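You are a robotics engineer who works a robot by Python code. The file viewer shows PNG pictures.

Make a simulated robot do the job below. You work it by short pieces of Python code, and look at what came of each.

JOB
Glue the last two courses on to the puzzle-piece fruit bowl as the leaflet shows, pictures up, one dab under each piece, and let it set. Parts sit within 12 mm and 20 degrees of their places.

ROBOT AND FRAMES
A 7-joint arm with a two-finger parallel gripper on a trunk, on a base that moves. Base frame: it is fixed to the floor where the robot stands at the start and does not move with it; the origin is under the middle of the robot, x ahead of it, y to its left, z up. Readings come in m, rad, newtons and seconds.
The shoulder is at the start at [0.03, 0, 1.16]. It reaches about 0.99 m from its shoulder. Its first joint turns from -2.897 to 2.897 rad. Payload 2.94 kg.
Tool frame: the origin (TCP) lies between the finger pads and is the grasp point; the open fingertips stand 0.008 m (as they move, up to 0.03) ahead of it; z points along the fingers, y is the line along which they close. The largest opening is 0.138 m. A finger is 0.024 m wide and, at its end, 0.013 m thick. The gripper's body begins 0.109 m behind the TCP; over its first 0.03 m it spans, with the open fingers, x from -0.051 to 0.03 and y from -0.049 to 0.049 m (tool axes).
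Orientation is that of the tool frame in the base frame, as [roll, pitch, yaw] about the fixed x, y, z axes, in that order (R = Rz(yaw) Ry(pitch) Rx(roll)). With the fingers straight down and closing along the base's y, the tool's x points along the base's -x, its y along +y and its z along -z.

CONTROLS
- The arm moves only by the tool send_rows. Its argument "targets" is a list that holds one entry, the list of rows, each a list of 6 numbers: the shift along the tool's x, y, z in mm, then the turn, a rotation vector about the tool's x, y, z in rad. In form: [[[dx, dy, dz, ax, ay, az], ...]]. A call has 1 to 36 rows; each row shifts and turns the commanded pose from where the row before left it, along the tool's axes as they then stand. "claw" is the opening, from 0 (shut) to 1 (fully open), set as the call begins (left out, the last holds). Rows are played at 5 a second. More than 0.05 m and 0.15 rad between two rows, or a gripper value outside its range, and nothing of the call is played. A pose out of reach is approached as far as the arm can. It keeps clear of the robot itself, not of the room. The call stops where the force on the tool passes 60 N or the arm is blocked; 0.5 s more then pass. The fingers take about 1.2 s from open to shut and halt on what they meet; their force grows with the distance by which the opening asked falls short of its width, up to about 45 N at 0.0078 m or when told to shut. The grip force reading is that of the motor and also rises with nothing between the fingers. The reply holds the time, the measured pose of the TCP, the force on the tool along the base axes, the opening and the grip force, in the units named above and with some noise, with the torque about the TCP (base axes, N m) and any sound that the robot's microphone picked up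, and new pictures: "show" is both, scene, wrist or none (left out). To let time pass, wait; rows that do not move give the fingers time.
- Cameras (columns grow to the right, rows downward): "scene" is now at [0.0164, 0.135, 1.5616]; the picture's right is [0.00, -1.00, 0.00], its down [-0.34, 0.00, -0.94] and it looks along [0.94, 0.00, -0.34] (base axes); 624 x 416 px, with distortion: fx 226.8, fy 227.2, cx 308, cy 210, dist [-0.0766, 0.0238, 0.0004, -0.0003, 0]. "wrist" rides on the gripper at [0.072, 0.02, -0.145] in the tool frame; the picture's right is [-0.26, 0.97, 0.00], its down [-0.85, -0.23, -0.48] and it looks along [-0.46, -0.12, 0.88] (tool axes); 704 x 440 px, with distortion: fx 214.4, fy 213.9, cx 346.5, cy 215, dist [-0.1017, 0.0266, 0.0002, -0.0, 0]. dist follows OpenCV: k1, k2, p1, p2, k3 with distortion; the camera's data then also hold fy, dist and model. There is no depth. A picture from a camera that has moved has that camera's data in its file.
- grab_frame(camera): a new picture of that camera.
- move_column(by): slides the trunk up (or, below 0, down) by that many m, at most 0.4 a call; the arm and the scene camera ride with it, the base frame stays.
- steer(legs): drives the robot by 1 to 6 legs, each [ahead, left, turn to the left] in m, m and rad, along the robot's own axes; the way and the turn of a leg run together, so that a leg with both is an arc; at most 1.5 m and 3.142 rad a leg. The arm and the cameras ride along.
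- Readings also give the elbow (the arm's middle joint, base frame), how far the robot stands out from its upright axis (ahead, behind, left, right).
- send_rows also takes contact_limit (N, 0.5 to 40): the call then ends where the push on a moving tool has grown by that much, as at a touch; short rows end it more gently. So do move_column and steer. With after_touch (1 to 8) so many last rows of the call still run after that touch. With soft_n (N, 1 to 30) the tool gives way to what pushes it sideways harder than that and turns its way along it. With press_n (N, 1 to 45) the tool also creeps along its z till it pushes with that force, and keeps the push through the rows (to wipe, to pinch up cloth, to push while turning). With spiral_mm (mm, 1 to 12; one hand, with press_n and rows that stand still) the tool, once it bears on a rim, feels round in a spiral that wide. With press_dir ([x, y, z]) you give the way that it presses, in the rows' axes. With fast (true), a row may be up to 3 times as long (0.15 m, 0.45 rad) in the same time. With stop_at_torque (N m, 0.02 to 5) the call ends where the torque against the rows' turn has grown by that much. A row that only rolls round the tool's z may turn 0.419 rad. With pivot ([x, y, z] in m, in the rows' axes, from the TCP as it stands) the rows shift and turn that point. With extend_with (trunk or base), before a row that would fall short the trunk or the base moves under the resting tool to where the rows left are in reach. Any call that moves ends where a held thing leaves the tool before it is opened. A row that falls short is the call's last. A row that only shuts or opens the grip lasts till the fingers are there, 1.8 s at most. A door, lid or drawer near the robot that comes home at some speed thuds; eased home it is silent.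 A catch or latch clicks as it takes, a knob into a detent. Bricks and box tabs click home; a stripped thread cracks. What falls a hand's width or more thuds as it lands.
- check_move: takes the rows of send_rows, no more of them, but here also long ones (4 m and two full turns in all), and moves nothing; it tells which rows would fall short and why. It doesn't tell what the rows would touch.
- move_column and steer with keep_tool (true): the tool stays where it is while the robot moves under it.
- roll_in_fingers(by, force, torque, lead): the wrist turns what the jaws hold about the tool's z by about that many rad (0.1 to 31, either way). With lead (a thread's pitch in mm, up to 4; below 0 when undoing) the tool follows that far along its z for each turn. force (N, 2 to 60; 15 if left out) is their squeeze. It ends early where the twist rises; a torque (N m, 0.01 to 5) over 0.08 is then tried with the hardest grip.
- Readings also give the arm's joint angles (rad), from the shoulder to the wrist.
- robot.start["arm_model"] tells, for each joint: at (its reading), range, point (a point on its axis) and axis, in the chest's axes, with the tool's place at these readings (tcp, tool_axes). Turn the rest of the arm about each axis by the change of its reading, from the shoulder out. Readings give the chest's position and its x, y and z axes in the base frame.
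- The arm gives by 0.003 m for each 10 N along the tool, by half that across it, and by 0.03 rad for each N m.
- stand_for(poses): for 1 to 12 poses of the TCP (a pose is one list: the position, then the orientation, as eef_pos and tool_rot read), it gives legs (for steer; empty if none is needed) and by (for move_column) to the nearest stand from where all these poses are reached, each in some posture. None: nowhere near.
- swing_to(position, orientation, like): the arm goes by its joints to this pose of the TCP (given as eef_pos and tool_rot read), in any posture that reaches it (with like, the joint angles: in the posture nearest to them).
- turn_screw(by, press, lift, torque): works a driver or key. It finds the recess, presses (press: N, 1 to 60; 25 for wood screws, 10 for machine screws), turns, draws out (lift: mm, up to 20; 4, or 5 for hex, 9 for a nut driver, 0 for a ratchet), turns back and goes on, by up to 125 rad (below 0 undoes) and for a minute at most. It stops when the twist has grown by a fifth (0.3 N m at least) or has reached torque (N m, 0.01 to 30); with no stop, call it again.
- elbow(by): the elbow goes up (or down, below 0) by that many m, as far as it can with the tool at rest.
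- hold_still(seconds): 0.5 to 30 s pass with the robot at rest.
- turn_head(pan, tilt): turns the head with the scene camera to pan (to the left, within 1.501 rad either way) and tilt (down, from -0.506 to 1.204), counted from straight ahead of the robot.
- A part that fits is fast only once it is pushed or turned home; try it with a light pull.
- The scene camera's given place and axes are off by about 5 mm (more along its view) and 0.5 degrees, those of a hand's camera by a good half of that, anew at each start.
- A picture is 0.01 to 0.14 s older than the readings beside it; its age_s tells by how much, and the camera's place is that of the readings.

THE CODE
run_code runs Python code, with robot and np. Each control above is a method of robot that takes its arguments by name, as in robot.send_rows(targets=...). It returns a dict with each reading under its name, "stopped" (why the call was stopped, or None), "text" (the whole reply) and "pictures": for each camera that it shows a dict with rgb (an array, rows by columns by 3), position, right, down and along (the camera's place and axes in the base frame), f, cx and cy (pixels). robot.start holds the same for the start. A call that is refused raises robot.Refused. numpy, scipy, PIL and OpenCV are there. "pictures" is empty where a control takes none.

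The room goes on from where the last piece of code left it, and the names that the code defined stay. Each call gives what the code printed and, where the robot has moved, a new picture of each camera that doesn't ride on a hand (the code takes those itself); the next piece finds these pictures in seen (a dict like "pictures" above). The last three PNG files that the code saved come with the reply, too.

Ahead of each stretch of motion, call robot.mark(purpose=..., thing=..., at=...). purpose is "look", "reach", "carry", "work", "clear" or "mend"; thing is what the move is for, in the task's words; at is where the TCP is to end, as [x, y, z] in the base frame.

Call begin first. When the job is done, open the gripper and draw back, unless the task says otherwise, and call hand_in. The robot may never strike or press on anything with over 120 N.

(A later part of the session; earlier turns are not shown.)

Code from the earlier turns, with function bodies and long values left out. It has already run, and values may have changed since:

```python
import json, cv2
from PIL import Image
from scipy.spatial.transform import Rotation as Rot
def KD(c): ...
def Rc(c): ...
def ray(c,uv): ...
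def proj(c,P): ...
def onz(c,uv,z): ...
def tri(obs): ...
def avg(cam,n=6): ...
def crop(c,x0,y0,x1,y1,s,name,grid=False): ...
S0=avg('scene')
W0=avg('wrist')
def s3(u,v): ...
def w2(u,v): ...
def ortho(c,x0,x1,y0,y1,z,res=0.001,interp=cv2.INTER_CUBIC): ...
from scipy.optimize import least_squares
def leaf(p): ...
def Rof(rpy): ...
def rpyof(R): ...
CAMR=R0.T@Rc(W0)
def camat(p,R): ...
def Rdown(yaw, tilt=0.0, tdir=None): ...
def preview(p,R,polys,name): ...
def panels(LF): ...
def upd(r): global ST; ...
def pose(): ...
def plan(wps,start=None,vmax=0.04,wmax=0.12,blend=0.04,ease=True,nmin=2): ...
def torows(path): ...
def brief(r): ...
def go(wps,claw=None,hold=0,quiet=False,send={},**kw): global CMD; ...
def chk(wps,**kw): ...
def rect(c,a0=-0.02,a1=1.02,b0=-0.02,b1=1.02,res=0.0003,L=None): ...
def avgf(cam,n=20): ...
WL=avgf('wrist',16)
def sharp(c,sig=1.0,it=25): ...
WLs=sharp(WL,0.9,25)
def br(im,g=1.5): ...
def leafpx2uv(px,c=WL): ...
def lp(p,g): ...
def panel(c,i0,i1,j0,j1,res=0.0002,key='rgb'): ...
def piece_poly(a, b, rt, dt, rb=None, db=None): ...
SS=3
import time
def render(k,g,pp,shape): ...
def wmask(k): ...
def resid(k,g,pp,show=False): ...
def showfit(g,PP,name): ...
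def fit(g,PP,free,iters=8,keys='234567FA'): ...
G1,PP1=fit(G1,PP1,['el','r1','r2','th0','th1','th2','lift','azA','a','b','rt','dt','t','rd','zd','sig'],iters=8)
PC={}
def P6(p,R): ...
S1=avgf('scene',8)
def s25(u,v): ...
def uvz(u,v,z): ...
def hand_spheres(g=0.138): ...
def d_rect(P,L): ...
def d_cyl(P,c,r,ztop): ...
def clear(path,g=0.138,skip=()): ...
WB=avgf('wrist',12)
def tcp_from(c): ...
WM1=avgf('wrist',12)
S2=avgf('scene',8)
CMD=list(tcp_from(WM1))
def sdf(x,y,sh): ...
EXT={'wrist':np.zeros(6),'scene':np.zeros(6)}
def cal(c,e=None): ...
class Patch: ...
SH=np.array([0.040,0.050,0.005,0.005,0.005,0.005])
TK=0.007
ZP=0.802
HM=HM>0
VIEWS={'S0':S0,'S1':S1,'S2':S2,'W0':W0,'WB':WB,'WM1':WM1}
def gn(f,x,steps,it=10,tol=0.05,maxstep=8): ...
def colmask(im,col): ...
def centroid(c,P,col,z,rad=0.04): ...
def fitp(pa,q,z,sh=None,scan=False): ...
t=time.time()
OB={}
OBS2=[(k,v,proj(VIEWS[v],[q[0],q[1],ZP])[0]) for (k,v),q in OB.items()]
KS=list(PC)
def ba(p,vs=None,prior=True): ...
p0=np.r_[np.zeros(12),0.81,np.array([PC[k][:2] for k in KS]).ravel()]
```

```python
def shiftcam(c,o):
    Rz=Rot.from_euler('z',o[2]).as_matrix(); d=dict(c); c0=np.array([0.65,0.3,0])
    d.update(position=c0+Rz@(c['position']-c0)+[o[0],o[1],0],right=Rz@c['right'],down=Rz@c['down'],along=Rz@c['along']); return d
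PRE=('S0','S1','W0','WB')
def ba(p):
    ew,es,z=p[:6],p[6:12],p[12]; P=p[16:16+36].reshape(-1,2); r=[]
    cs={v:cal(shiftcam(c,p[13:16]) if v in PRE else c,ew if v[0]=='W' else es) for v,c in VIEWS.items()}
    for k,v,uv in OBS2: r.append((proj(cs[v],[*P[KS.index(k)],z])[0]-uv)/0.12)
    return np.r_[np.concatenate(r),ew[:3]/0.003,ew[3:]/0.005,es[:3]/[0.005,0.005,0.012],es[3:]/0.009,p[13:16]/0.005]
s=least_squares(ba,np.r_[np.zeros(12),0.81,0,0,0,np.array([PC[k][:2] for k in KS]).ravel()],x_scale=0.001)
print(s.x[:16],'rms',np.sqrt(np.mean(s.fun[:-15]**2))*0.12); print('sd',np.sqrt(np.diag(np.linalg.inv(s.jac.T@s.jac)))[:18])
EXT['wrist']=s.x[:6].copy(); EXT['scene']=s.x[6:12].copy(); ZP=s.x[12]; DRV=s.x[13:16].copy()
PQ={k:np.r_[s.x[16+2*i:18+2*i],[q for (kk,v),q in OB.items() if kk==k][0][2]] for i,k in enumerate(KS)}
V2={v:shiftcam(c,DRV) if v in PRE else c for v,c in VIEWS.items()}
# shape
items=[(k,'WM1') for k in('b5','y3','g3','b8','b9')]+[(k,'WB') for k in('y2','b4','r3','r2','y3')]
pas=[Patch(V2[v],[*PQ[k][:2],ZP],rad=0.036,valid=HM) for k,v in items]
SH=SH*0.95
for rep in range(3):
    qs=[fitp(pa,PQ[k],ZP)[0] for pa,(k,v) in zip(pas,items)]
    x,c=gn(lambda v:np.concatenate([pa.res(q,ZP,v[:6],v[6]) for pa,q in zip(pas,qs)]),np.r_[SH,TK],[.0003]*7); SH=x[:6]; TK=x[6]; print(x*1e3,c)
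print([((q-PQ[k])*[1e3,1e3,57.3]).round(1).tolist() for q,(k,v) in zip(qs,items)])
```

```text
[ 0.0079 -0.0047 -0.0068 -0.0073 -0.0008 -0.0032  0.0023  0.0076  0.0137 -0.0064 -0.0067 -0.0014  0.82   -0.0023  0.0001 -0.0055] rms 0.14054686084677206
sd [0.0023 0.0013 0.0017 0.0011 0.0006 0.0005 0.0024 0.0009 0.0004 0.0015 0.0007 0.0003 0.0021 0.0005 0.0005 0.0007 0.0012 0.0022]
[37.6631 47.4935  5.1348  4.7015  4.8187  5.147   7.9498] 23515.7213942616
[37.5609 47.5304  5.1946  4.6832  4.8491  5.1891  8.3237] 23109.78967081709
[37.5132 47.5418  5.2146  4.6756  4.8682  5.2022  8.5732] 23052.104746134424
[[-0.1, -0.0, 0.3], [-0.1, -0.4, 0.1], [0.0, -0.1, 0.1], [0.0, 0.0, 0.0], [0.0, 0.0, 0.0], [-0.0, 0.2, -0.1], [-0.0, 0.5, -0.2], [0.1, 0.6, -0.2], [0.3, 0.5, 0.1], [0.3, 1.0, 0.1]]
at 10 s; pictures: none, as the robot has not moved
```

```python
def ring_layers(pa,rg,sh=None,n=9):
    sh=SH if sh is None else sh
    cx,cy,z,r,th=rg; X,Y,gx,gy=pa.xy(z); x=X-cx; y=Y-cy
    a=np.arctan2(y,x)-th; a=(a+np.pi/9)%(2*np.pi/9)-np.pi/9; rr=np.hypot(x,y)
    return pa.down(np.clip(0.5-sdf(rr*np.cos(a)-r,rr*np.sin(a),sh)/pa.px,0,1)),pa.down(np.clip((rr-r+0.021)/0.002,0,1))
def ring_res(pa,rg):
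    top,wt=ring_layers(pa,rg); f=np.clip((pa.img.min(2)-pa.lo)/(pa.hi-pa.lo),0,1)
    r=((np.clip(top*1.3-0.15,0,1)-f)*pa.w0)[pa.m]/0.25; return np.sign(r)*np.sqrt(2*(np.sqrt(1+r*r)-1))
def ring_patch(c,rg):
    pa=Patch(c,rg[:3],rad=0.115,valid=HM if c['f']<220 else None); 
    return pa
RG=np.array([0.697,-0.003,0.856,0.0784,np.radians(-7)])
pw={}
for v in('WB','W0','S0','S1'):
    pa=ring_patch(V2[v],RG); top,wt=ring_layers(pa,RG); mn=pa.img.min(2)
    pa.w0=wt; pa.hi=np.percentile(mn[pa.m],85); pa.lo=np.percentile(mn[pa.m&(wt>.9)],45); pw[v]=pa; print(v,pa.lo,pa.hi)
    best=min([gn(lambda x:ring_res(pa,[x[0],x[1],RG[2],x[2],x[3]]),[RG[0],RG[1],RG[3],RG[4]+d],[.0004,.0004,.0003,.005],it=15) for d in(-0.2,0,0.2)],key=lambda a:a[1]); print(v,best[0][:3],np.degrees(best[0][3]),best[1])
x,c=gn(lambda x:np.concatenate([ring_res(pa,x) for pa in pw.values()]),RG,[.0004,.0004,.0004,.0003,.005],it=25); print(x,np.degrees(x[4])); RG=x
def draw_piece(im,c,q,z,s,off=(0,0),col=(255,0,255)):
    poly=piece_poly(SH[0],SH[1],SH[2],SH[3],SH[4],SH[5]); M=np.array([[np.cos(q[2]),np.sin(q[2])],[-np.sin(q[2]),np.cos(q[2])]]); P=poly@M+q[:2]
    uv=(proj(cal(c),np.c_[P,np.full(len(P),z)])-off+.5)*s-.5; cv2.polylines(im,[np.round(uv*16).astype(np.int32)],True,col,1,cv2.LINE_AA,4)
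def ringq(r,th,i,rg=None):
    rg=RG if rg is None else rg; a=th+i*2*np.pi/9; return np.array([rg[0]+r*np.cos(a),rg[1]+r*np.sin(a),a])
ims=[]
for v,(x0,y0) in(('WB',(265,115)),('WM1',(0,0))):
    im=np.array(Image.fromarray(V2[v]['rgb'][y0:y0+150,x0:x0+150]).resize((750,750),Image.BICUBIC))
    for i in range(9): draw_piece(im,V2[v],ringq(RG[3],RG[4],i),RG[2],5,(x0,y0))
    ims.append(im)
Image.fromarray(np.hstack(ims)).save('o1.png')
print('bottle top',tri([(cal(V2['WM1']),w2(1194,241)),(cal(V2['S2']),s25(676,292)),(cal(V2['S0']),s3(555,884)),(cal(V2['S1']),s25(447,246))]))
```

```text
WB 120.666664 183.25
WB [0.6938 0.008  0.0764] -7.492482818348663 10455.607
W0 123.0 200.0
W0 [0.6946 0.0074 0.0761] -9.286599542332999 1808.503
S0 119.0 196.0
S0 [0.6912 0.0088 0.0743] -9.359536323254275 924.10565
S1 116.0 191.625
S1 [0.6899 0.0076 0.0744] -9.769073711243037 768.8391
[ 0.6976  0.0079  0.8489  0.078  -0.1476] -8.459353373994631
bottle top (array([0.6952, 0.6063, 0.9609]), [0.0009, 0.0018, 0.0018, 0.0025])
at 10 s; pictures: o1.png
```

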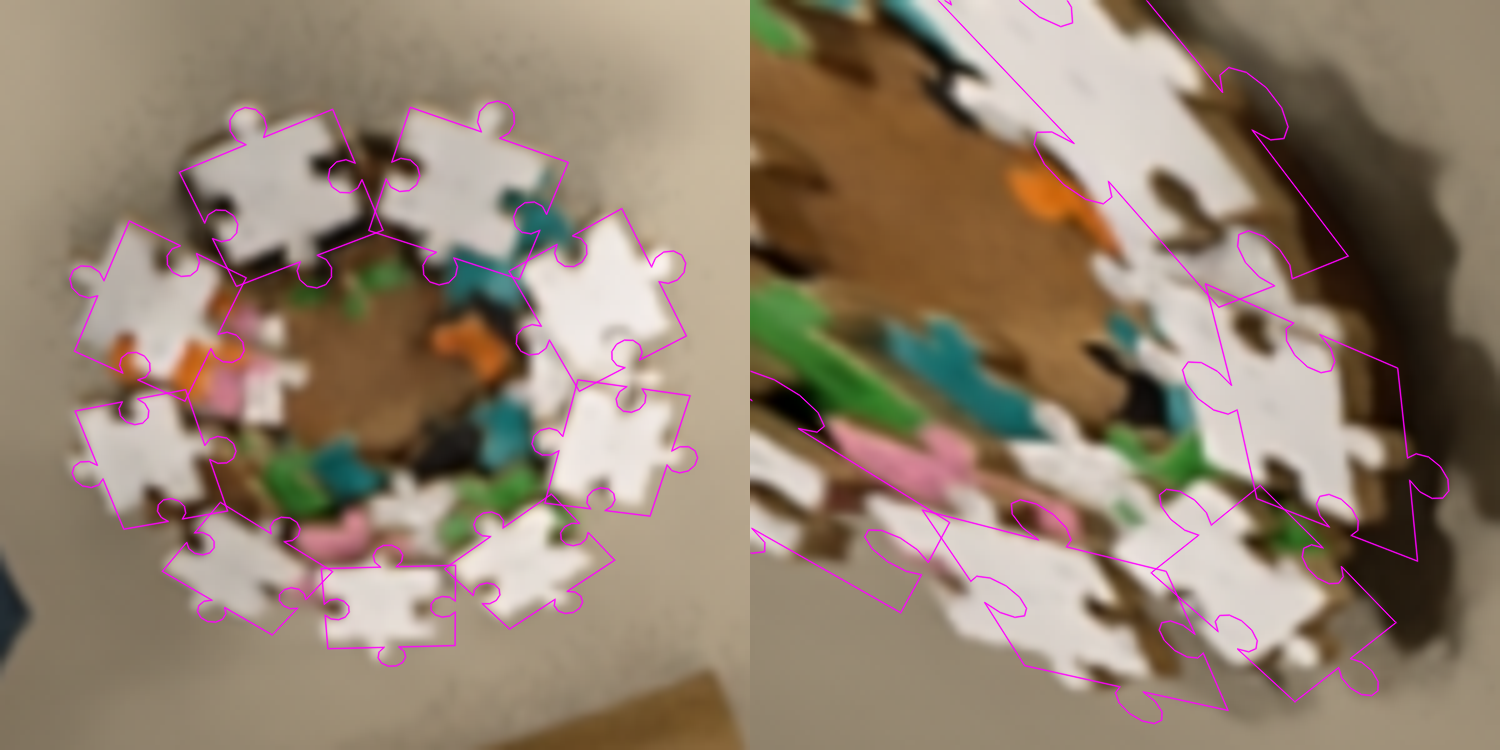

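```python
def m5(u,v,o): return ((u+.5)/5-.5+o[0],(v+.5)/5-.5+o[1])
for a,b in(((565,603),(1300,652)),((678,457),(1360,448)),((391,655),(1075,678))):
    print(tri([(cal(V2['WB']),m5(*a,(265,115))),(cal(V2['WM1']),m5(b[0]-750,b[1],(0,0)))]))
def ring_res(pa,rg):
    top,wt=ring_layers(pa,rg[:5],SH*rg[5]); f=np.clip((pa.img.min(2)-pa.lo)/(pa.hi-pa.lo),0,1)
    r=((np.clip(top*1.3-0.15,0,1)-f)*pa.w0)[pa.m]/0.25; return np.sign(r)*np.sqrt(2*(np.sqrt(1+r*r)-1))
class Patch2(Patch):
    def __init__(s,c,box,P,valid=None):
        x0,y0,x1,y1=box; s.c=c; s.ok=True; s.ss=1; s.w,s.h=x1-x0,y1-y0; s.x0,s.y0=x0,y0
        X,Y=np.meshgrid(np.arange(x0,x1),np.arange(y0,y1)); s.d=ray(c,np.c_[X.ravel(),Y.ravel()])@Rc(c); s.shape=X.shape
        s.m=np.ones(X.shape,bool) if valid is None else valid[Y,X]; s.img=c.get('f32',c['rgb'].astype(np.float32))[Y,X]; s.px=np.linalg.norm(np.array(P)-c['position'])/c['f']; s.sig=0.95
RG=np.array([0.69,0.009,0.866,0.074,-0.14,0.85])
pa=Patch2(V2['WM1'],(0,0,145,148),RG[:3]); pa.w0=ring_layers(pa,RG[:5])[1]; pa.lo,pa.hi=130,195; pw['WM1']=pa
x,c=gn(lambda x:np.concatenate([ring_res(pa,x) for pa in pw.values()]),RG,[.0004,.0004,.0004,.0003,.005,.005],it=35); print(x,np.degrees(x[4]),c); RG=x
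def draw_piece(im,c,q,z,s,off=(0,0),col=(255,0,255),sc=1.):
    poly=piece_poly(*SH)*sc; M=np.array([[np.cos(q[2]),np.sin(q[2])],[-np.sin(q[2]),np.cos(q[2])]]); P=poly@M+q[:2]
    uv=(proj(cal(c),np.c_[P,np.full(len(P),z)])-off+.5)*s-.5; cv2.polylines(im,[np.round(uv*16).astype(np.int32)],True,col,1,cv2.LINE_AA,4)
ims=[]
for v,(x0,y0) in(('WB',(265,115)),('WM1',(0,0))):
    im=np.array(Image.fromarray(V2[v]['rgb'][y0:y0+150,x0:x0+150]).resize((750,750),Image.BICUBIC))
    for i in range(9): draw_piece(im,V2[v],ringq(RG[3],RG[4],i),RG[2],5,(x0,y0),sc=RG[5])
    ims.append(im)
Image.fromarray(np.hstack(ims)).save('o1.png')
for pa,(k,v),q in zip(pas,items,qs):
    x,c=gn(lambda x:pa.res(x[:3],ZP,SH*x[3],TK),np.r_[q,1],[.0003,.0003,.01,.005]); print(k,v,round(x[3],3))
```

```text
(array([0.775, 0.059, 0.86 ]), [0.0, 0.0])
(array([0.7226, 0.1002, 0.8597]), [0.0009, 0.0009])
(array([ 0.7884, -0.0055,  0.8595]), [0.0001, 0.0001])
[ 0.6916  0.0067  0.8576  0.0773 -0.1569  0.8215] -8.991226088216811 10509.588
b5 WM1 1.002
y3 WM1 1.005
g3 WM1 0.975
b8 WM1 0.977
b9 WM1 0.981
y2 WB 1.001
b4 WB 0.994
r3 WB 0.997
r2 WB 1.0
y3 WB 1.017
at 10 s; pictures: o1.png
```

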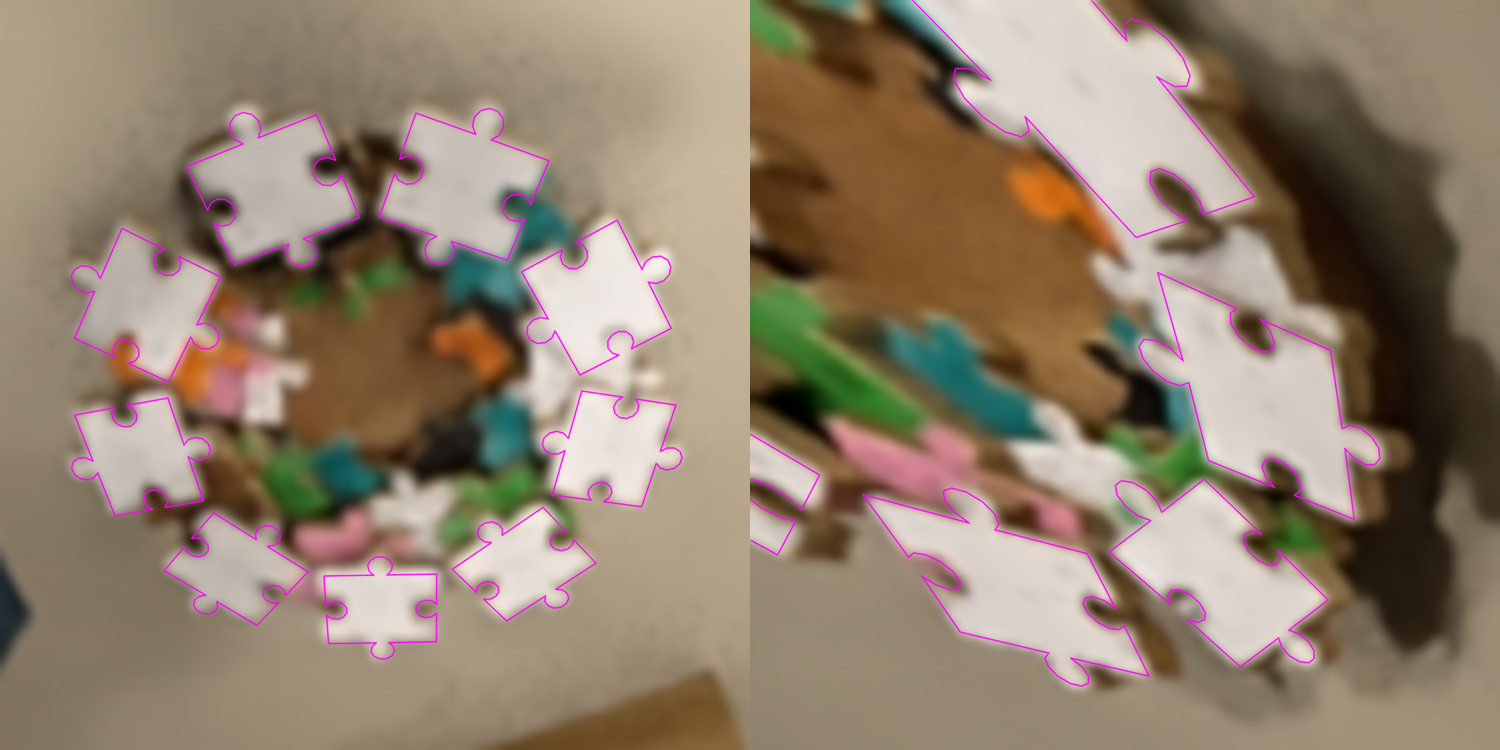

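```python
import inspect
def render(k,g,pp,shape):
    h,w=shape; cx,cy,s=pp; el=np.pi/2 if k=='A' else g['el']; az=g['azA'] if k=='A' else 0
    poly=piece_poly(*(SH*1e3))
    lab=np.zeros((h*SS,w*SS),np.uint8)
    def pr(P,z): return np.c_[cx+s*P[:,0],cy-s*(P[:,1]*np.sin(el)+z*np.cos(el))]
    def fill(q,c,ol=None):
        q=((q+.5)*SS-.5); q=np.round(q*16).astype(np.int32)
        cv2.fillPoly(lab,[q],c,cv2.LINE_8,4)
        if ol is not None: cv2.polylines(lab,[q],True,ol,2,cv2.LINE_8,4)
    tt=np.linspace(0,2*np.pi,60); circ=np.c_[np.cos(tt),np.sin(tt)]*g['rd']
    fill(pr(circ,g['zd']-g['td']),1,2); fill(pr(circ,g['zd']),3)
    def pc(r,th,z,c,side,ol,sc,t,dy=0):
        th=np.radians(th+az); M=np.array([[np.cos(th),np.sin(th)],[-np.sin(th),np.cos(th)]]); d=np.radians(dy); M2=np.array([[np.cos(d),np.sin(d)],[-np.sin(d),np.cos(d)]]); P=(poly@M2*sc+[r,0])@M
        if k!='A': fill(pr(P,z-t),side,ol); fill(pr(P,z-t/2),side)
        fill(pr(P,z),c,ol)
    n={'2':0,'3':3,'4':6,'5':9,'6':12,'7':15,'F':18,'A':18}[k]
    for i in range(9): pc(77.3,250+40*i+g['th0'],0,4,1,2,g['sw']/100,g['tw'])
    for j in range(min(18,n+3)):
        i=j%9; new=j>=n; z=g['t']*(1+j//9)+(g['lift'] if new else 0)
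        c=(5 if j<9 else 6+i%3)+(4 if new else 0)
        pc(g['r1'] if j<9 else g['r2'],250+40*i+(g['th1'] if j<9 else g['th2']),z,c,13 if new else 1,14 if new else 2,g['sc']/100,g['t'],g['dy1'] if j<9 else g['dy2'])
    ls=[l for l in range(15) if (lab==l).any()]
    return np.stack([cv2.GaussianBlur(cv2.resize((lab==l).astype(np.float32),(w,h),interpolation=cv2.INTER_AREA),(0,0),g['sig']) for l in ls],-1)
f=1.04; G2={k:float(v) for k,v in G1.items()}
for k in('r1','r2','t','lift','rd','zd'): G2[k]*=f
G2.update(sw=85,sc=100,tw=6,dy1=0,dy2=0); PP2={k:v*[1,1,1/f] for k,v in PP1.items()}
G2,PP2=fit(G2,PP2,['el','r1','r2','th0','th1','th2','lift','sw','sc','t','rd','zd','dy1','dy2'],iters=6)
showfit(G2,PP2,'l1.png')
```

```text
0 29011 {'el': np.float64(0.73), 'r1': np.float64(89.44), 'r2': np.float64(101.68), 'th0': np.float64(-9.72), 'th1': np.float64(0.28), 'th2': np.float64(6.05), 'lift': np.float64(40.89), 'sw': np.float64(86.68), 'sc': np.float64(100.12), 't': np.float64(7.7), 'rd': np.float64(68.71), 'zd': np.float64(-44.85), 'dy1': np.float64(-0.58), 'dy2': np.float64(0.42)}
1 25658 {'el': np.float64(0.73), 'r1': np.float64(88.75), 'r2': np.float64(101.01), 'th0': np.float64(-9.8), 'th1': np.float64(0.31), 'th2': np.float64(6.05), 'lift': np.float64(40.68), 'sw': np.float64(87.0), 'sc': np.float64(99.74), 't': np.float64(7.66), 'rd': np.float64(68.25), 'zd': np.float64(-44.47), 'dy1': np.float64(-0.32), 'dy2': np.float64(0.49)}
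2 25175 {'el': np.float64(0.73), 'r1': np.float64(88.52), 'r2': np.float64(100.72), 'th0': np.float64(-9.78), 'th1': np.float64(0.3), 'th2': np.float64(6.05), 'lift': np.float64(40.6), 'sw': np.float64(87.11), 'sc': np.float64(99.57), 't': np.float64(7.65), 'rd': np.float64(68.12), 'zd': np.float64(-44.31), 'dy1': np.float64(-0.28), 'dy2': np.float64(0.42)}
3 25162 {'el': np.float64(0.73), 'r1': np.float64(88.46), 'r2': np.float64(100.68), 'th0': np.float64(-9.78), 'th1': np.float64(0.31), 'th2': np.float64(6.06), 'lift': np.float64(40.56), 'sw': np.float64(87.26), 'sc': np.float64(99.41), 't': np.float64(7.67), 'rd': np.float64(68.1), 'zd': np.float64(-44.2), 'dy1': np.float64(-0.37), 'dy2': np.float64(0.39)}
4 25131 {'el': np.float64(0.73), 'r1': np.float64(88.39), 'r2': np.float64(100.58), 'th0': np.float64(-9.82), 'th1': np.float64(0.32), 'th2': np.float64(6.05), 'lift': np.float64(40.55), 'sw': np.float64(87.32), 'sc': np.float64(99.45), 't': np.float64(7.66), 'rd': np.float64(68.18), 'zd': np.float64(-44.07), 'dy1': np.float64(-0.44), 'dy2': np.float64(0.4)}
5 25157 {'el': np.float64(0.73), 'r1': np.float64(88.41), 'r2': np.float64(100.57), 'th0': np.float64(-9.78), 'th1': np.float64(0.33), 'th2': np.float64(6.06), 'lift': np.float64(40.59), 'sw': np.float64(87.68), 'sc': np.float64(99.41), 't': np.float64(7.65), 'rd': np.float64(68.09), 'zd': np.float64(-44.18), 'dy1': np.float64(-0.52), 'dy2': np.float64(0.42)}
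at 10 s; pictures: l1.png
```

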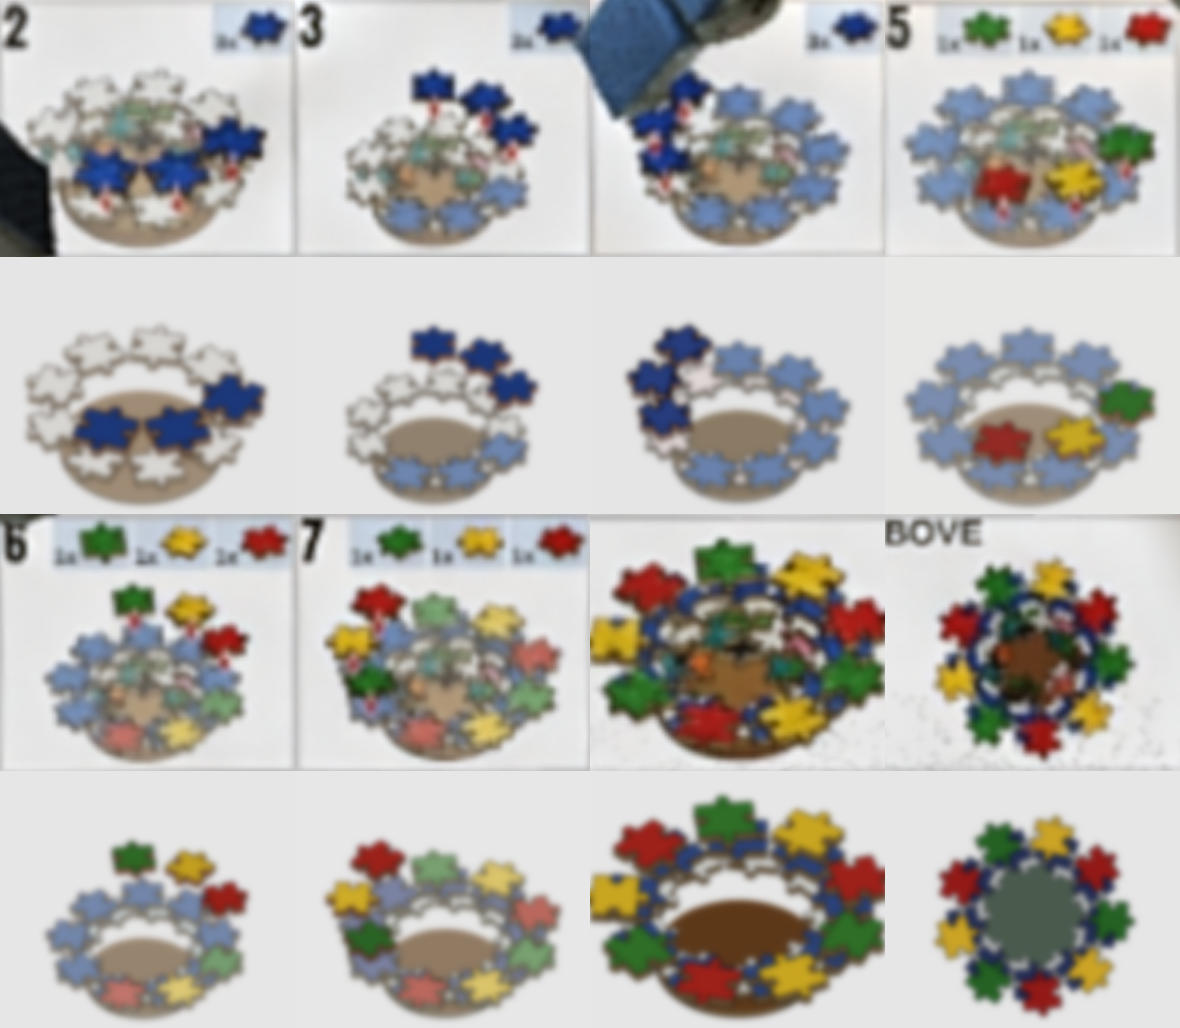

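```python
RG[4]=np.radians(191.0)
# real bowl turned like the leaflet's view from above
o=ortho(cal(sharp(V2['WB'],0.9,10)),RG[0]-0.13,RG[0]+0.13,RG[1]-0.13,RG[1]+0.13,0.84,0.0004)
M=cv2.getRotationMatrix2D((325,325),260.2-281,1); o=cv2.warpAffine(o,M,(650,650))
a=br(panel(WLs,2.7,3.3,0.1,0.8,0.0001),1.9); a=cv2.resize(a,(650,650))
Image.fromarray(np.hstack([o,a])).save('cmp.png')
GT=np.array([0.6952,0.6063,0.961]); GL=GT.copy()
RGL=Rdown(np.radians(25),0.6); pG=np.array([GT[0],GT[1],0.925]); pGpre=pG-0.09*RGL[:,2]
w=[(pGpre,RGL)]; print(pGpre,clear(plan(w),0.08)); chk(w+[(pG,RGL)])
robot.mark(purpose='reach',thing='glue bottle',at=[float(x) for x in pG])
go(w,claw=0.55)
WG=avgf('wrist',16); S3=avgf('scene',8); print(tcp_from(WG)[0]-CMD[0])
Image.fromarray(WG['rgb']).resize((1408,880),Image.BICUBIC).save('w1.png')
```

```text
[0.6491 0.5848 0.9993] {'leaf': 0.508, 'wall': 0.118, 'tools': 0.253, 'glue': 0.019}
every row is in reach
t 12.5 pos [0.6509, 0.5885, 1.0006] rot [3.137, 0.605, -2.708] F [0.4, -0.4, 0.0] gap 0.0752 grip 0.0 stopped None
   ["joints allow a turn about the tool's z of: [3.665, -4.538]"]
   err mm [1.7566 3.6765 1.3198] rad [ 0.0055 -0.0029 -0.0001] rows 8
[0.0011 0.0015 0.0017]
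at 12 s; pictures: scene, cmp.png, w1.png
```

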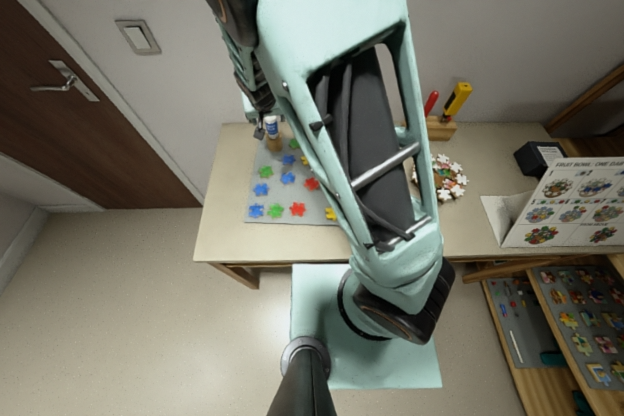

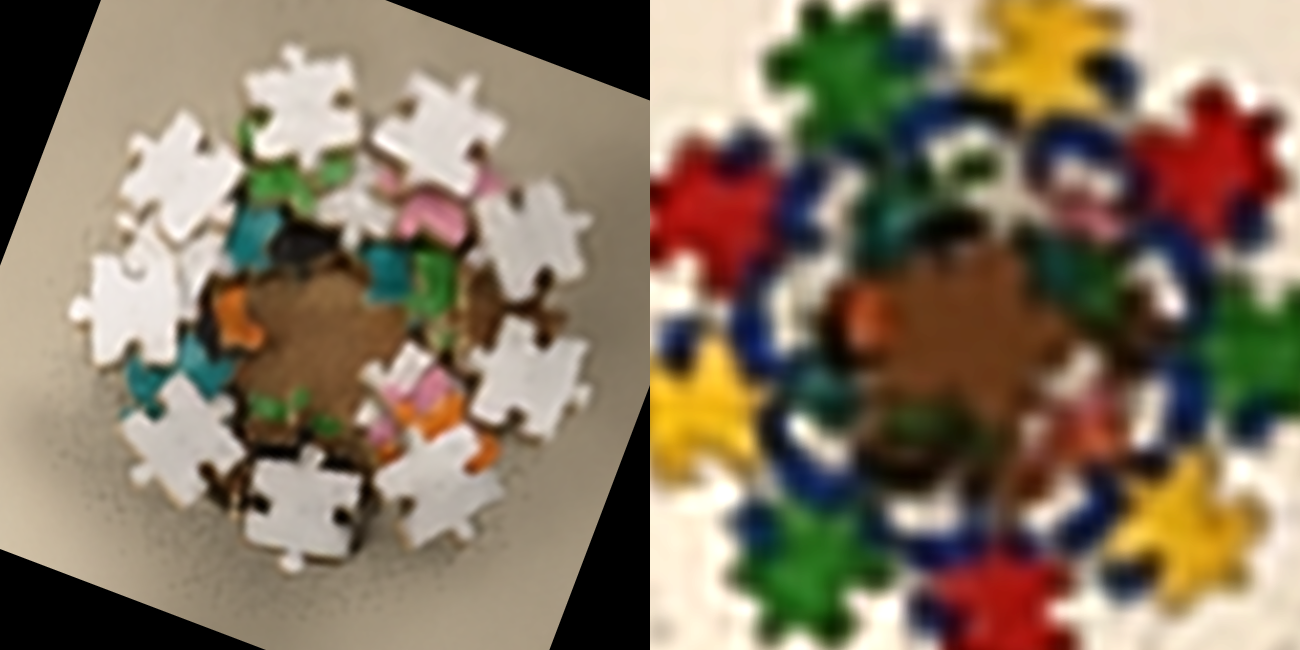

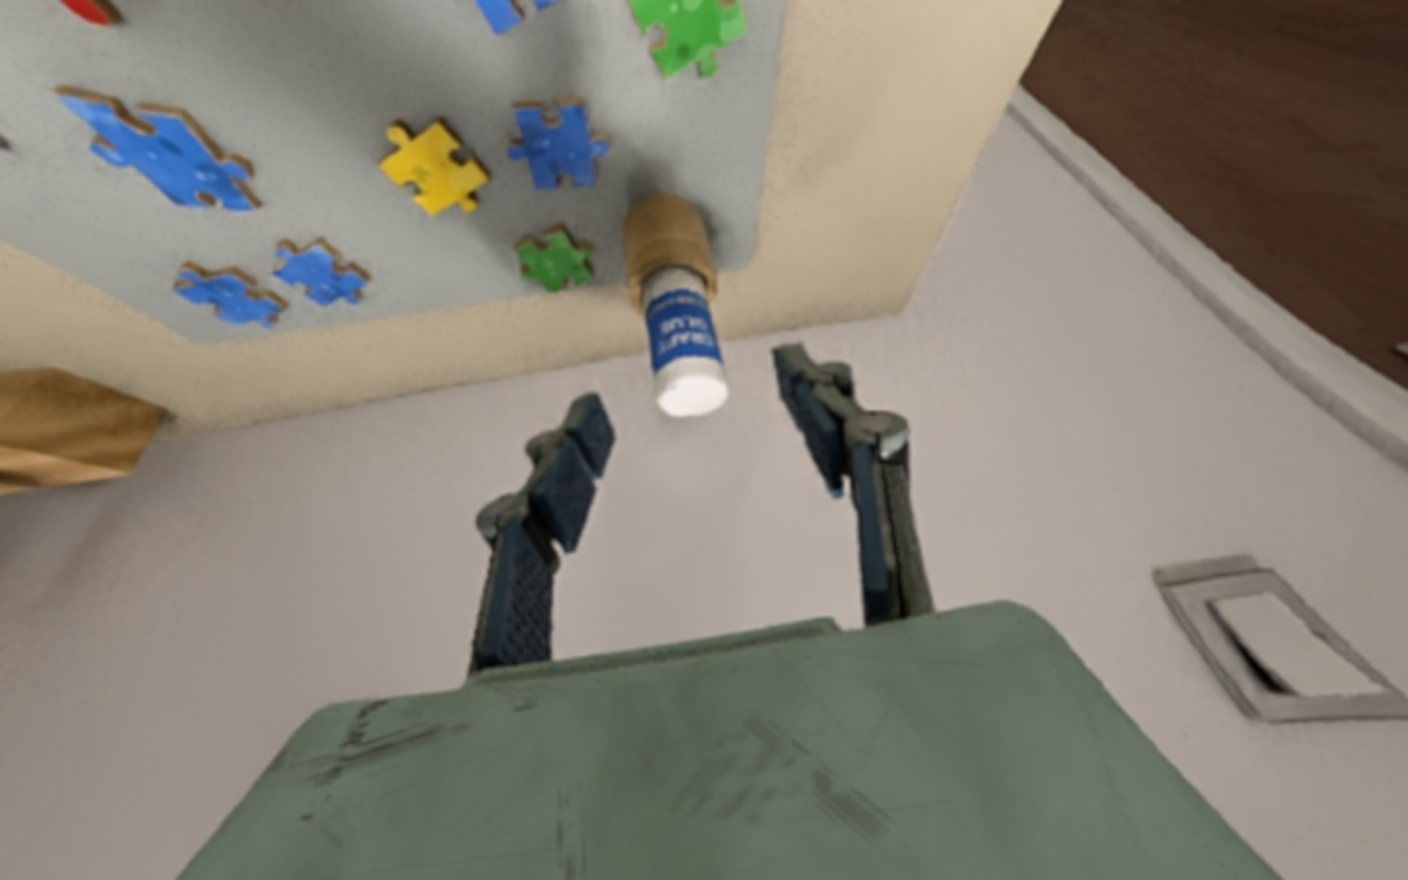

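```python
WGs=sharp(WG,0.9,30)
a=np.array(Image.fromarray(WGs['rgb'][90:215,295:385]).resize((90*7,125*7),Image.LANCZOS))[::-1,::-1]
Image.fromarray(a).save('lab.png')
def withgrid(c,x0,y0,x1,y1,s,step=10,g=1.0):
    im=br(np.array(Image.fromarray(c['rgb'][y0:y1,x0:x1]).resize(((x1-x0)*s,(y1-y0)*s),Image.BICUBIC)),g)
    for x in range((x0+step-1)//step*step,x1,step):
        for y in range((y0+step-1)//step*step,y1,step): cv2.circle(im,(int((x-x0+.5)*s),int((y-y0+.5)*s)),1,(255,255,0),-1)
        cv2.putText(im,str(x),(int((x-x0+.5)*s)-12,12),0,0.4,(255,0,0),1)
    for y in range((y0+step-1)//step*step,y1,step): cv2.putText(im,str(y),(0,int((y-y0+.5)*s)+4),0,0.4,(255,0,0),1)
    return im
def toolproj(c,Pt):
    p,R=tcp_from(c); return proj(cal(c),p+np.array(Pt)@R.T)
def mark_pts(im,uv,x0,y0,s,col=(255,0,255)):
    for u,v in uv: cv2.drawMarker(im,(int((u-x0+.5)*s),int((v-y0+.5)*s)),col,cv2.MARKER_CROSS,9,1)
ims=[]
for c,g,zt,bx in((sharp(WM1,0.9,10),0.1379,0.008,((225,205),(415,160))),(sharp(WG,0.9,10),0.0752,0.024,((265,185),(370,160)))):
    row=[]
    for (x0,y0),sg in zip(bx,(-1,1)):
        im=withgrid(c,x0,y0,x0+64,y0+64,8,g=1.5); mark_pts(im,toolproj(c,[[0.012,sg*g/2,zt],[-0.012,sg*g/2,zt]]),x0,y0,8); row.append(im)
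    ims.append(np.hstack(row))
Image.fromarray(np.vstack(ims)).save('tips.png')
```

```text
at 12 s; pictures: lab.png, tips.png
```

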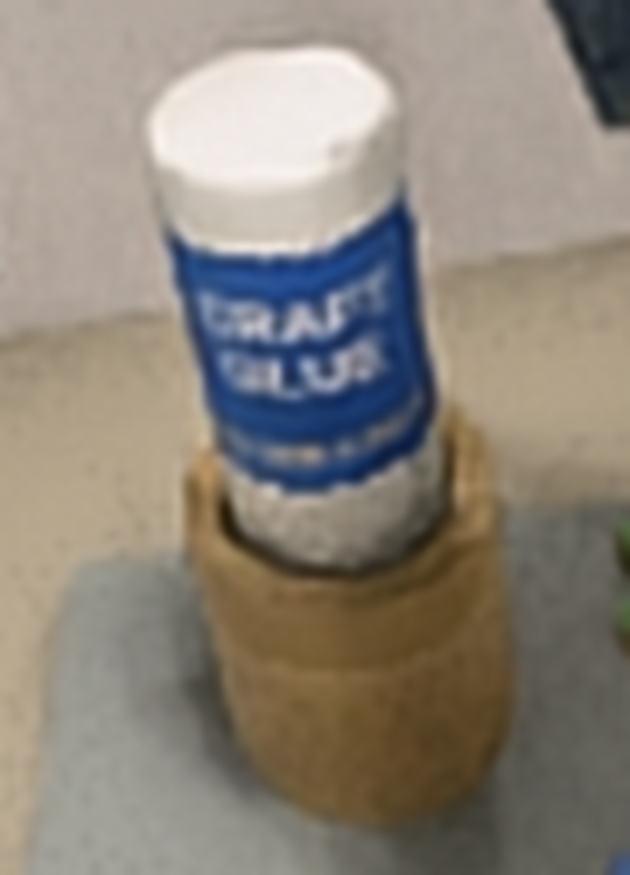

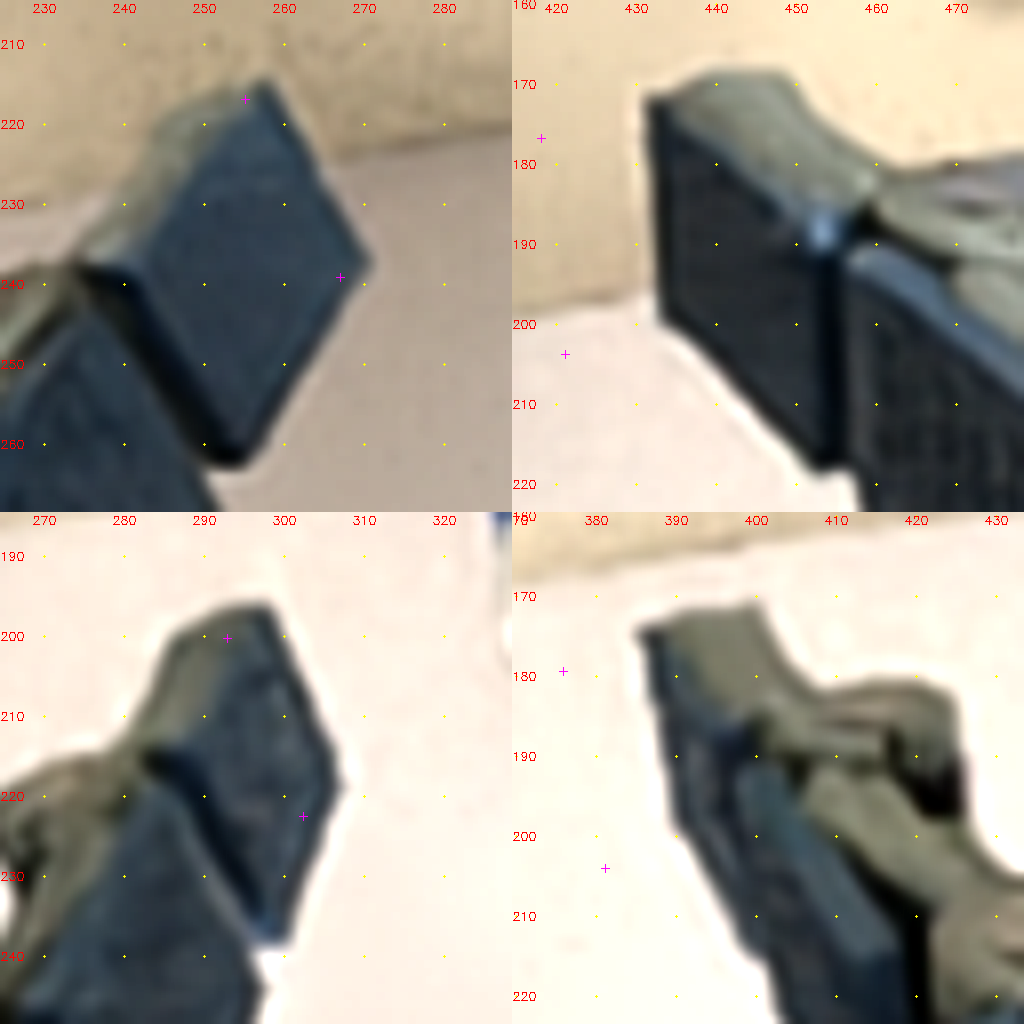

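```python
samp=[(W0,[0.3352,-0.1075,1.1332],[3.142,0.0,3.141]),(WL,[0.6133,-0.4223,1.032],[-2.956,0.593,-2.553]),(WB,[0.6287,0.0188,1.0116],[-3.14,0.081,-3.039]),(WM1,[0.7893,0.3783,1.0108],[-3.14,0.082,-2.778]),(WG,[0.6509,0.5885,1.0006],[3.137,0.605,-2.708])]
for c,p,r in samp: print(Rof(r).T@(c['position']-p),Rot.from_matrix(Rof(r).T@Rc(c)@CAMR.T).as_rotvec())
CAMP=np.mean([Rof(r).T@(c['position']-p) for c,p,r in samp],0); CAMR=Rot.from_matrix([Rof(r).T@Rc(c) for c,p,r in samp]).mean().as_matrix(); print(CAMP)
VIEWS.update(WG=WG,S3=S3); V2.update(WG=WG,S3=S3)
def handmask(gap):
    m=np.ones((440,704),np.uint8); cv2.fillPoly(m,[np.array([(60,440),(150,345),(420,303),(520,296),(650,440)])],0)
    f=(0.138-gap)/0.063
    for a,b in(([(425,165),(492,175),(552,205),(552,275),(520,305),(455,305),(470,258),(428,205)],[(381,168),(430,178),(458,205),(460,260),(472,312),(428,316),(412,252),(385,205)]),([(190,345),(165,290),(210,238),(262,208),(278,240),(240,345)],[(230,345),(234,255),(260,215),(301,192),(312,222),(280,335)])):
        cv2.fillPoly(m,[np.round(np.array(a)+(np.array(b)-a)*f).astype(np.int32)],0)
    return m>0
def observe(c,keys,z=None,valid=None,rad=0.036):
    out={}; z=ZP if z is None else z
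    for k in keys:
        pa=Patch(c,[*PQ[k][:2],z],rad=rad+0.003,valid=valid)
        if not pa.ok or pa.frac<0.85 or pa.w>260: continue
        P=centroid(c,PQ[k],k[0],z,0.034)
        pa=Patch(c,[*P,z],rad=rad,valid=valid)
        if not pa.ok: continue
        q,cost=fitp(pa,[*P,PQ[k][2]],z); out[k]=(q,cost)
    return out
OBS2=[]
for v in V2:
    ks=[k for k in KS if (k,v) in OB] if v not in('WG','S3') else (['g2','b5','y3','g3','b6','b8','b9'] if v=='WG' else ['b1','g1','r1','b2','g2','b3'])
    o=observe(V2[v],ks,valid={'WG':handmask(0.075)}.get(v,HM if v[0]=='W' else None))
    for k,(q,cost) in o.items():
        if (k,v)==('b6','WM1'): continue
        OBS2.append((k,v,proj(cal(V2[v]),[q[0],q[1],ZP])[0]))
    print(v,{k:np.round((q-PQ[k])*[1e3,1e3,57.3],1).tolist() for k,(q,c) in o.items()} if v in('WG','S3') else len(o))
TIPS=[(0.1379,-1,1,(258.3,214.5)),(0.1379,-1,-1,(271,237.3)),(0.1379,1,1,(431.2,171.7)),(0.1379,1,-1,(433,199.8)),(0.0752,-1,1,(298.3,196.3)),(0.0752,-1,-1,(307.2,218.7)),(0.0752,1,1,(385.3,174.7)),(0.0752,1,-1,(389.8,198.8))]
CT=camat(np.zeros(3),np.eye(3))
def ba(p):
    ew,es,z=p[:6],p[6:12],p[12]; P=p[20:].reshape(-1,2); r=[]
    cs={v:cal(shiftcam(c,p[13:16]) if v in PRE else c,ew if v[0]=='W' else es) for v,c in VIEWS.items()}
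    for k,v,uv in OBS2: r.append((proj(cs[v],[*P[KS.index(k)],z])[0]-uv)/(0.25 if v[0]=='W' else 0.15))
    ct=cal(CT,ew)
    for g,sy,sx,uv in TIPS: r.append((proj(ct,[sx*p[16],sy*(g/2+p[17]),p[18] if g>0.1 else p[19]])[0]-uv)/0.4)
    return np.r_[np.concatenate(r),ew[:3]/0.003,ew[3:]/0.005,es[:3]/[0.005,0.005,0.012],es[3:]/0.009,p[13:16]/0.005,(p[16]-0.012)/0.0005,p[17]/0.0005,(p[18]-0.008)/0.0007]
s=least_squares(ba,np.r_[np.zeros(12),ZP,0,0,0,0.012,0,0.008,0.024,np.array([PQ[k][:2] for k in KS]).ravel()],x_scale=0.001)
print(s.x[:20],'chi',np.sqrt(np.mean(s.fun**2))); print('sd',np.sqrt(np.diag(np.linalg.inv(s.jac.T@s.jac)))[:22])
rr=s.fun[:2*len(OBS2)].reshape(-1,2)
for v in VIEWS: print('  ',v,np.array([rr[i] for i,o in enumerate(OBS2) if o[1]==v]).mean(0),np.array([rr[i] for i,o in enumerate(OBS2) if o[1]==v]).std(0))
print(s.fun[2*len(OBS2):][:16])
```

```text
[ 0.0725  0.018  -0.1443] [0. 0. 0.]
[ 0.0734  0.0195 -0.1459] [-0.0011  0.0002  0.0016]
[ 0.0733  0.0196 -0.1448] [0.0011 0.001  0.0027]
[ 0.0731  0.0195 -0.1453] [0.0002 0.0026 0.0019]
[ 0.073   0.0184 -0.1462] [-0.0011  0.0001  0.0027]
[ 0.0731  0.019  -0.1453]
S0 18
S1 18
S2 17
W0 9
WB 8
WM1 7
WG {'b5': [-3.1, 0.1, -0.3], 'y3': [-3.2, 0.3, -0.1], 'g3': [-4.8, 1.2, -0.7], 'b6': [-2.0, 0.8, -2.2], 'b8': [-3.5, -0.2, 0.0], 'b9': [-2.7, -0.3, 0.3]}
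S3 {'b1': [-0.0, 0.3, -0.3], 'g1': [0.2, 0.1, 0.9], 'r1': [0.2, 0.3, -0.3], 'b2': [-0.1, 0.5, -0.1], 'g2': [1.0, 2.7, -1.0], 'b3': [4.9, 1.8, 0.3]}
[ 0.0023 -0.0008 -0.0006 -0.0046  0.0021 -0.0021  0.0064  0.0047  0.0145 -0.0078 -0.0055 -0.0023  0.8167 -0.0008  0.0002 -0.003   0.0118  0.001
  0.0075  0.0264] chi 0.9494742470042796
sd [0.0001 0.0004 0.0004 0.0012 0.0004 0.0005 0.0008 0.0009 0.0004 0.0009 0.0009 0.0004 0.0004 0.0003 0.0002 0.0008 0.0001 0.0002 0.0006 0.0009 0.0004
 0.0004]
   S0 [-0.0164  0.0178] [0.5823 0.6259]
   S1 [-0.1785 -0.1286] [0.9157 0.5497]
   S2 [ 0.0233 -0.2261] [0.844  0.8439]
   W0 [0.3476 0.3319] [0.6878 0.6725]
   WB [-0.602  -0.5897] [0.828  0.7324]
   WM1 [0.4524 0.4785] [1.9226 0.471 ]
   WG [-0.0474 -0.1368] [0.9116 1.1585]
   S3 [0.5108 1.0272] [0.8676 2.2447]
[ 1.1507  0.5838 -0.8519  0.4693 -1.6974  0.5868 -0.1183 -0.4264  0.0446  0.0152  0.679   0.2487  0.2483 -1.3356  0.9096  0.5274]
at 12 s; pictures: none, as the robot has not moved
```

```python
EXT['wrist']=s.x[:6].copy(); EXT['scene']=s.x[6:12].copy(); ZP=s.x[12]; DRV=s.x[13:16].copy()
for i,k in enumerate(KS): PQ[k][:2]=s.x[20+2*i:22+2*i]
V2={v:shiftcam(c,DRV) if v in PRE else c for v,c in VIEWS.items()}
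items=[(k,'WM1') for k in('b5','y3','g3','b8','b9')]+[(k,'WB') for k in('y2','b4','r3','r2','y3')]+[(k,'WG') for k in('b5','y3','g3','b8','b9')]
pas=[Patch(V2[v],[*PQ[k][:2],ZP],rad=0.036) for k,v in items]
for rep in range(2):
    qs=[fitp(pa,PQ[k],ZP)[0] for pa,(k,v) in zip(pas,items)]
    x,c=gn(lambda v:np.concatenate([pa.res(q,ZP,v[:6],v[6]) for pa,q in zip(pas,qs)]),np.r_[SH,TK],[.0003]*7); SH=x[:6]; TK=x[6]; print(x*1e3)
for v in pw: pw[v].c=V2[v]
pa=ring_patch(V2['S3'],RG); pa.w0=ring_layers(pa,RG[:5])[1]; pa.lo,pa.hi=120,195
RG,c=gn(lambda x:np.concatenate([ring_res(pa,x) for pa in pw.values()]),RG,[.0004,.0004,.0004,.0003,.005,.005],it=35); print(RG,np.degrees(RG[4]),c)
# bottle: outline points
def lab2uv(u,v): return (295+(630-u-.5)/7-.5, 90+(875-v-.5)/7-.5)
def c8(u,v): return (470+(u+.5)/8-.5,70+(v+.5)/8-.5)
def circ_res(c,uv,ctr,r):
    P=onz(cal(c),uv,ctr[2]); return np.hypot(P[:,0]-ctr[0],P[:,1]-ctr[1])-r
def side_res(c,uv,A,B,r):
    cc=cal(c); d=ray(cc,uv); n=np.cross(d,B-A); n/=np.linalg.norm(n,axis=1,keepdims=True); return np.abs(n@(A-cc['position']))-r
topG=[lab2uv(*p) for p in((150,120),(185,75),(260,48),(340,46),(395,85))]
topM=[c8(*p) for p in((1222,305),(1195,245),(1180,420),(1080,520),(960,585),(880,592))]
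sideG=[lab2uv(*p) for p in((166,235),(190,340),(213,440),(407,190),(423,300),(438,410))]
sideM=[c8(*p) for p in((600,206),(780,214),(960,224),(800,575),(500,492))]
def f(x):
    A=np.array(x[:3]); B=np.array([x[3],x[4],0.87]); r=x[5]
    return np.r_[circ_res(WG,topG,A,r),circ_res(WM1,topM,A,r),side_res(WG,sideG,A,B,r),side_res(WM1,sideM,A,B,r)]
s2=least_squares(f,[0.695,0.606,0.96,0.695,0.606,0.02],x_scale=0.001); print('bottle',s2.x,np.abs(s2.fun).max()); BT=s2.x
footG=[lab2uv(*p) for p in((250,760),(300,808),(370,828),(450,805),(495,755))]; footM=[c8(*p) for p in((88,330),(110,250),(180,160),(110,390))]
rimG=[lab2uv(*p) for p in((188,490),(205,550),(260,595),(340,612),(420,585),(485,520))]; rimM=[c8(*p) for p in((290,400),(330,270),(420,175),(520,130),(620,160),(320,485),(400,514))]
s3_=least_squares(lambda x:np.r_[circ_res(WG,footG,x,x[4]),circ_res(WM1,footM,x,x[4]),circ_res(WG,rimG,[x[0],x[1],x[3]],x[4]),circ_res(WM1,rimM,[x[0],x[1],x[3]],x[4])],[0.695,0.606,0.81,0.87,0.028],x_scale=0.001); print('cup',s3_.x,np.abs(s3_.fun).max()); CUP=s3_.x
for k in KS: print(k,PQ[k][:2],round(np.degrees(PQ[k][2])))
```

```text
[37.6633 47.6156  5.1945  4.7101  4.8797  5.207   8.8067]
[37.7034 47.642   5.1869  4.7293  4.8817  5.2061  8.9296]
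[0.6987 0.0017 0.8528 0.0772 3.3386 0.8205] 191.28801921214404 9836.236
bottle [0.7043 0.6077 0.9554 0.7043 0.6091 0.0198] 0.0008596225572338814
cup [0.704  0.608  0.8106 0.8718 0.0284] 0.0013528267966712061
b1 [0.4196 0.5774] 20
g1 [0.4357 0.5151] 0
r1 [0.4605 0.4452] 98
y1 [0.4763 0.3293] 18
b2 [0.5023 0.5901] 111
g2 [0.5775 0.6009] 37
b3 [0.5705 0.5151] 120
r2 [0.5687 0.426 ] 63
r3 [0.5978 0.3535] 11
b4 [0.5536 0.2718] 8
y2 [0.5434 0.2046] 5
b5 [0.6508 0.5376] 100
y3 [0.67   0.4668] 35
b6 [0.6791 0.3396] 94
b7 [0.6678 0.255 ] 45
g3 [0.7348 0.5332] 119
b8 [0.7535 0.3698] 31
b9 [0.7769 0.3017] 22
at 12 s; pictures: none, as the robot has not moved
```

```python
def sync(c=None):
    global CMD
    c=robot.grab_frame(camera='wrist')['pictures']['wrist'] if c is None else c
    CMD=list(tcp_from(c)); return c
def clawof(g): return (g+0.0004)/0.138
sync(WG)
GL=np.array([0.7043,0.6082,0.921]); pG=GL-0.011*RGL[:,2]
w=[(pG-0.04*RGL[:,2],RGL),(pG,RGL)]
robot.mark(purpose='reach',thing='glue bottle',at=[float(x) for x in pG])
go(w,vmax=0.025)
WG2=avgf('wrist',20); print('off',tcp_from(WG2)[0]-pG)
a=sharp(WG2,0.9,30)
Image.fromarray(np.array(Image.fromarray(a['rgb'][80:280,260:440]).resize((180*5,200*5),Image.LANCZOS))[::-1,::-1]).save('lab.png')
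```

```text
t 14.1 pos [0.6987, 0.6033, 0.9273] rot [-3.136, 0.603, -2.704] F [0.5, -0.1, -0.4] gap 0.0752 grip 0.0 stopped None
   ["joints allow a turn about the tool's z of: [3.84, -4.712]"]
   err mm [ 0.0291 -2.2751 -2.7787] rad [-0.0029 -0.0047 -0.0019] rows 6
off [-0.0011 -0.0025 -0.0029]
at 14 s; pictures: scene, lab.png
```

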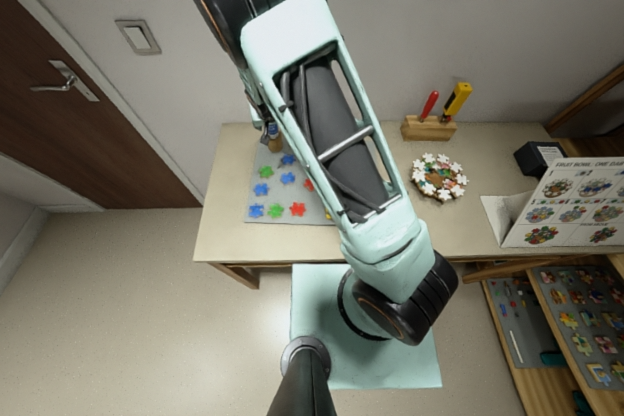

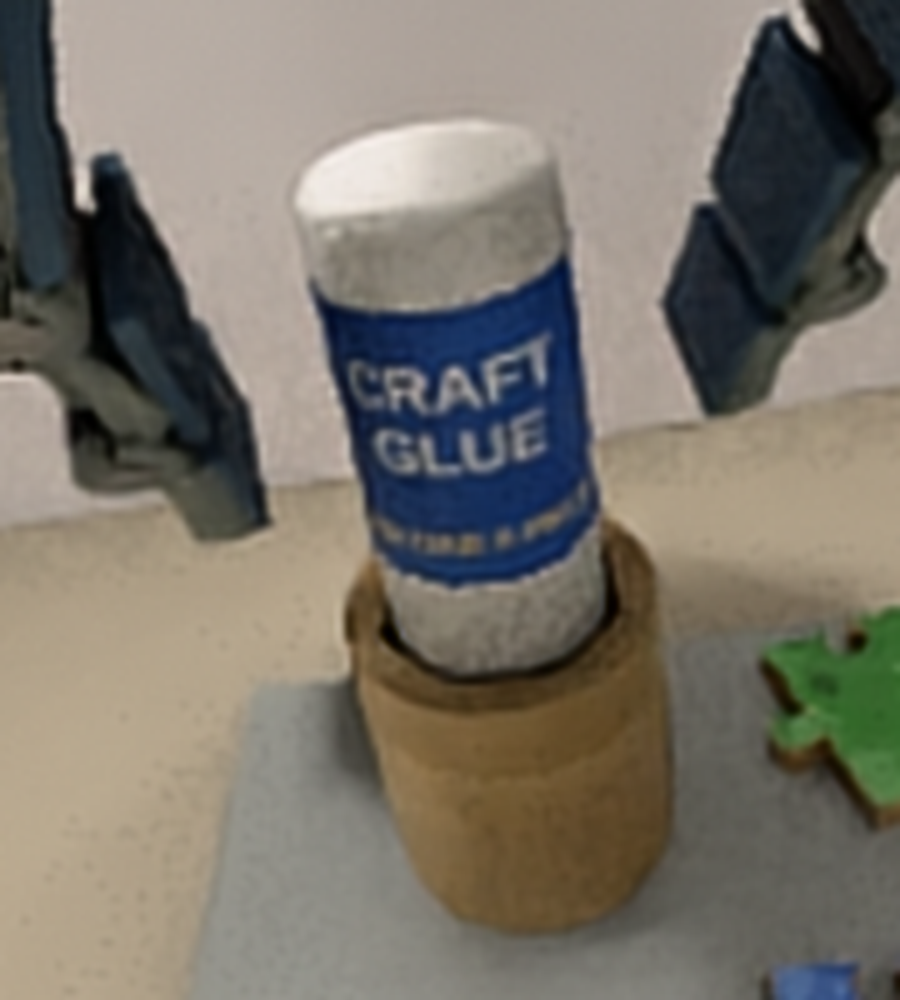

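```python
WG2=avgf('wrist',60)
def unwrap(c,z0,z1,a0,a1,res=0.00005,r=0.0202,ctr=(0.7043,0.6085)):
    A,Zz=np.meshgrid(np.arange(np.radians(a0),np.radians(a1),res/r),np.arange(z1,z0,-res))
    P=np.c_[ctr[0]+r*np.cos(A.ravel()),ctr[1]+r*np.sin(A.ravel()),Zz.ravel()]; uv=proj(cal(c),P).astype(np.float32)
    return cv2.remap(c['rgb'],uv[:,0].reshape(A.shape),uv[:,1].reshape(A.shape),cv2.INTER_LANCZOS4)
ims=[]
for c,it in((WG2,0),(WG2,30),(WG2,120),(WG,60),(WM1,60)):
    d=sharp(c,0.85,it) if it else c; u=unwrap(d,0.888,0.903,115,280)[...,0].astype(np.float32); u=np.clip((u-10)/(np.percentile(u[40:220,200:900],99.5)-10),0,1)*255; ims.append(u.astype(np.uint8))
Image.fromarray(np.vstack(ims)).save('lab.png')
```

```text
at 14 s; pictures: lab.png
```

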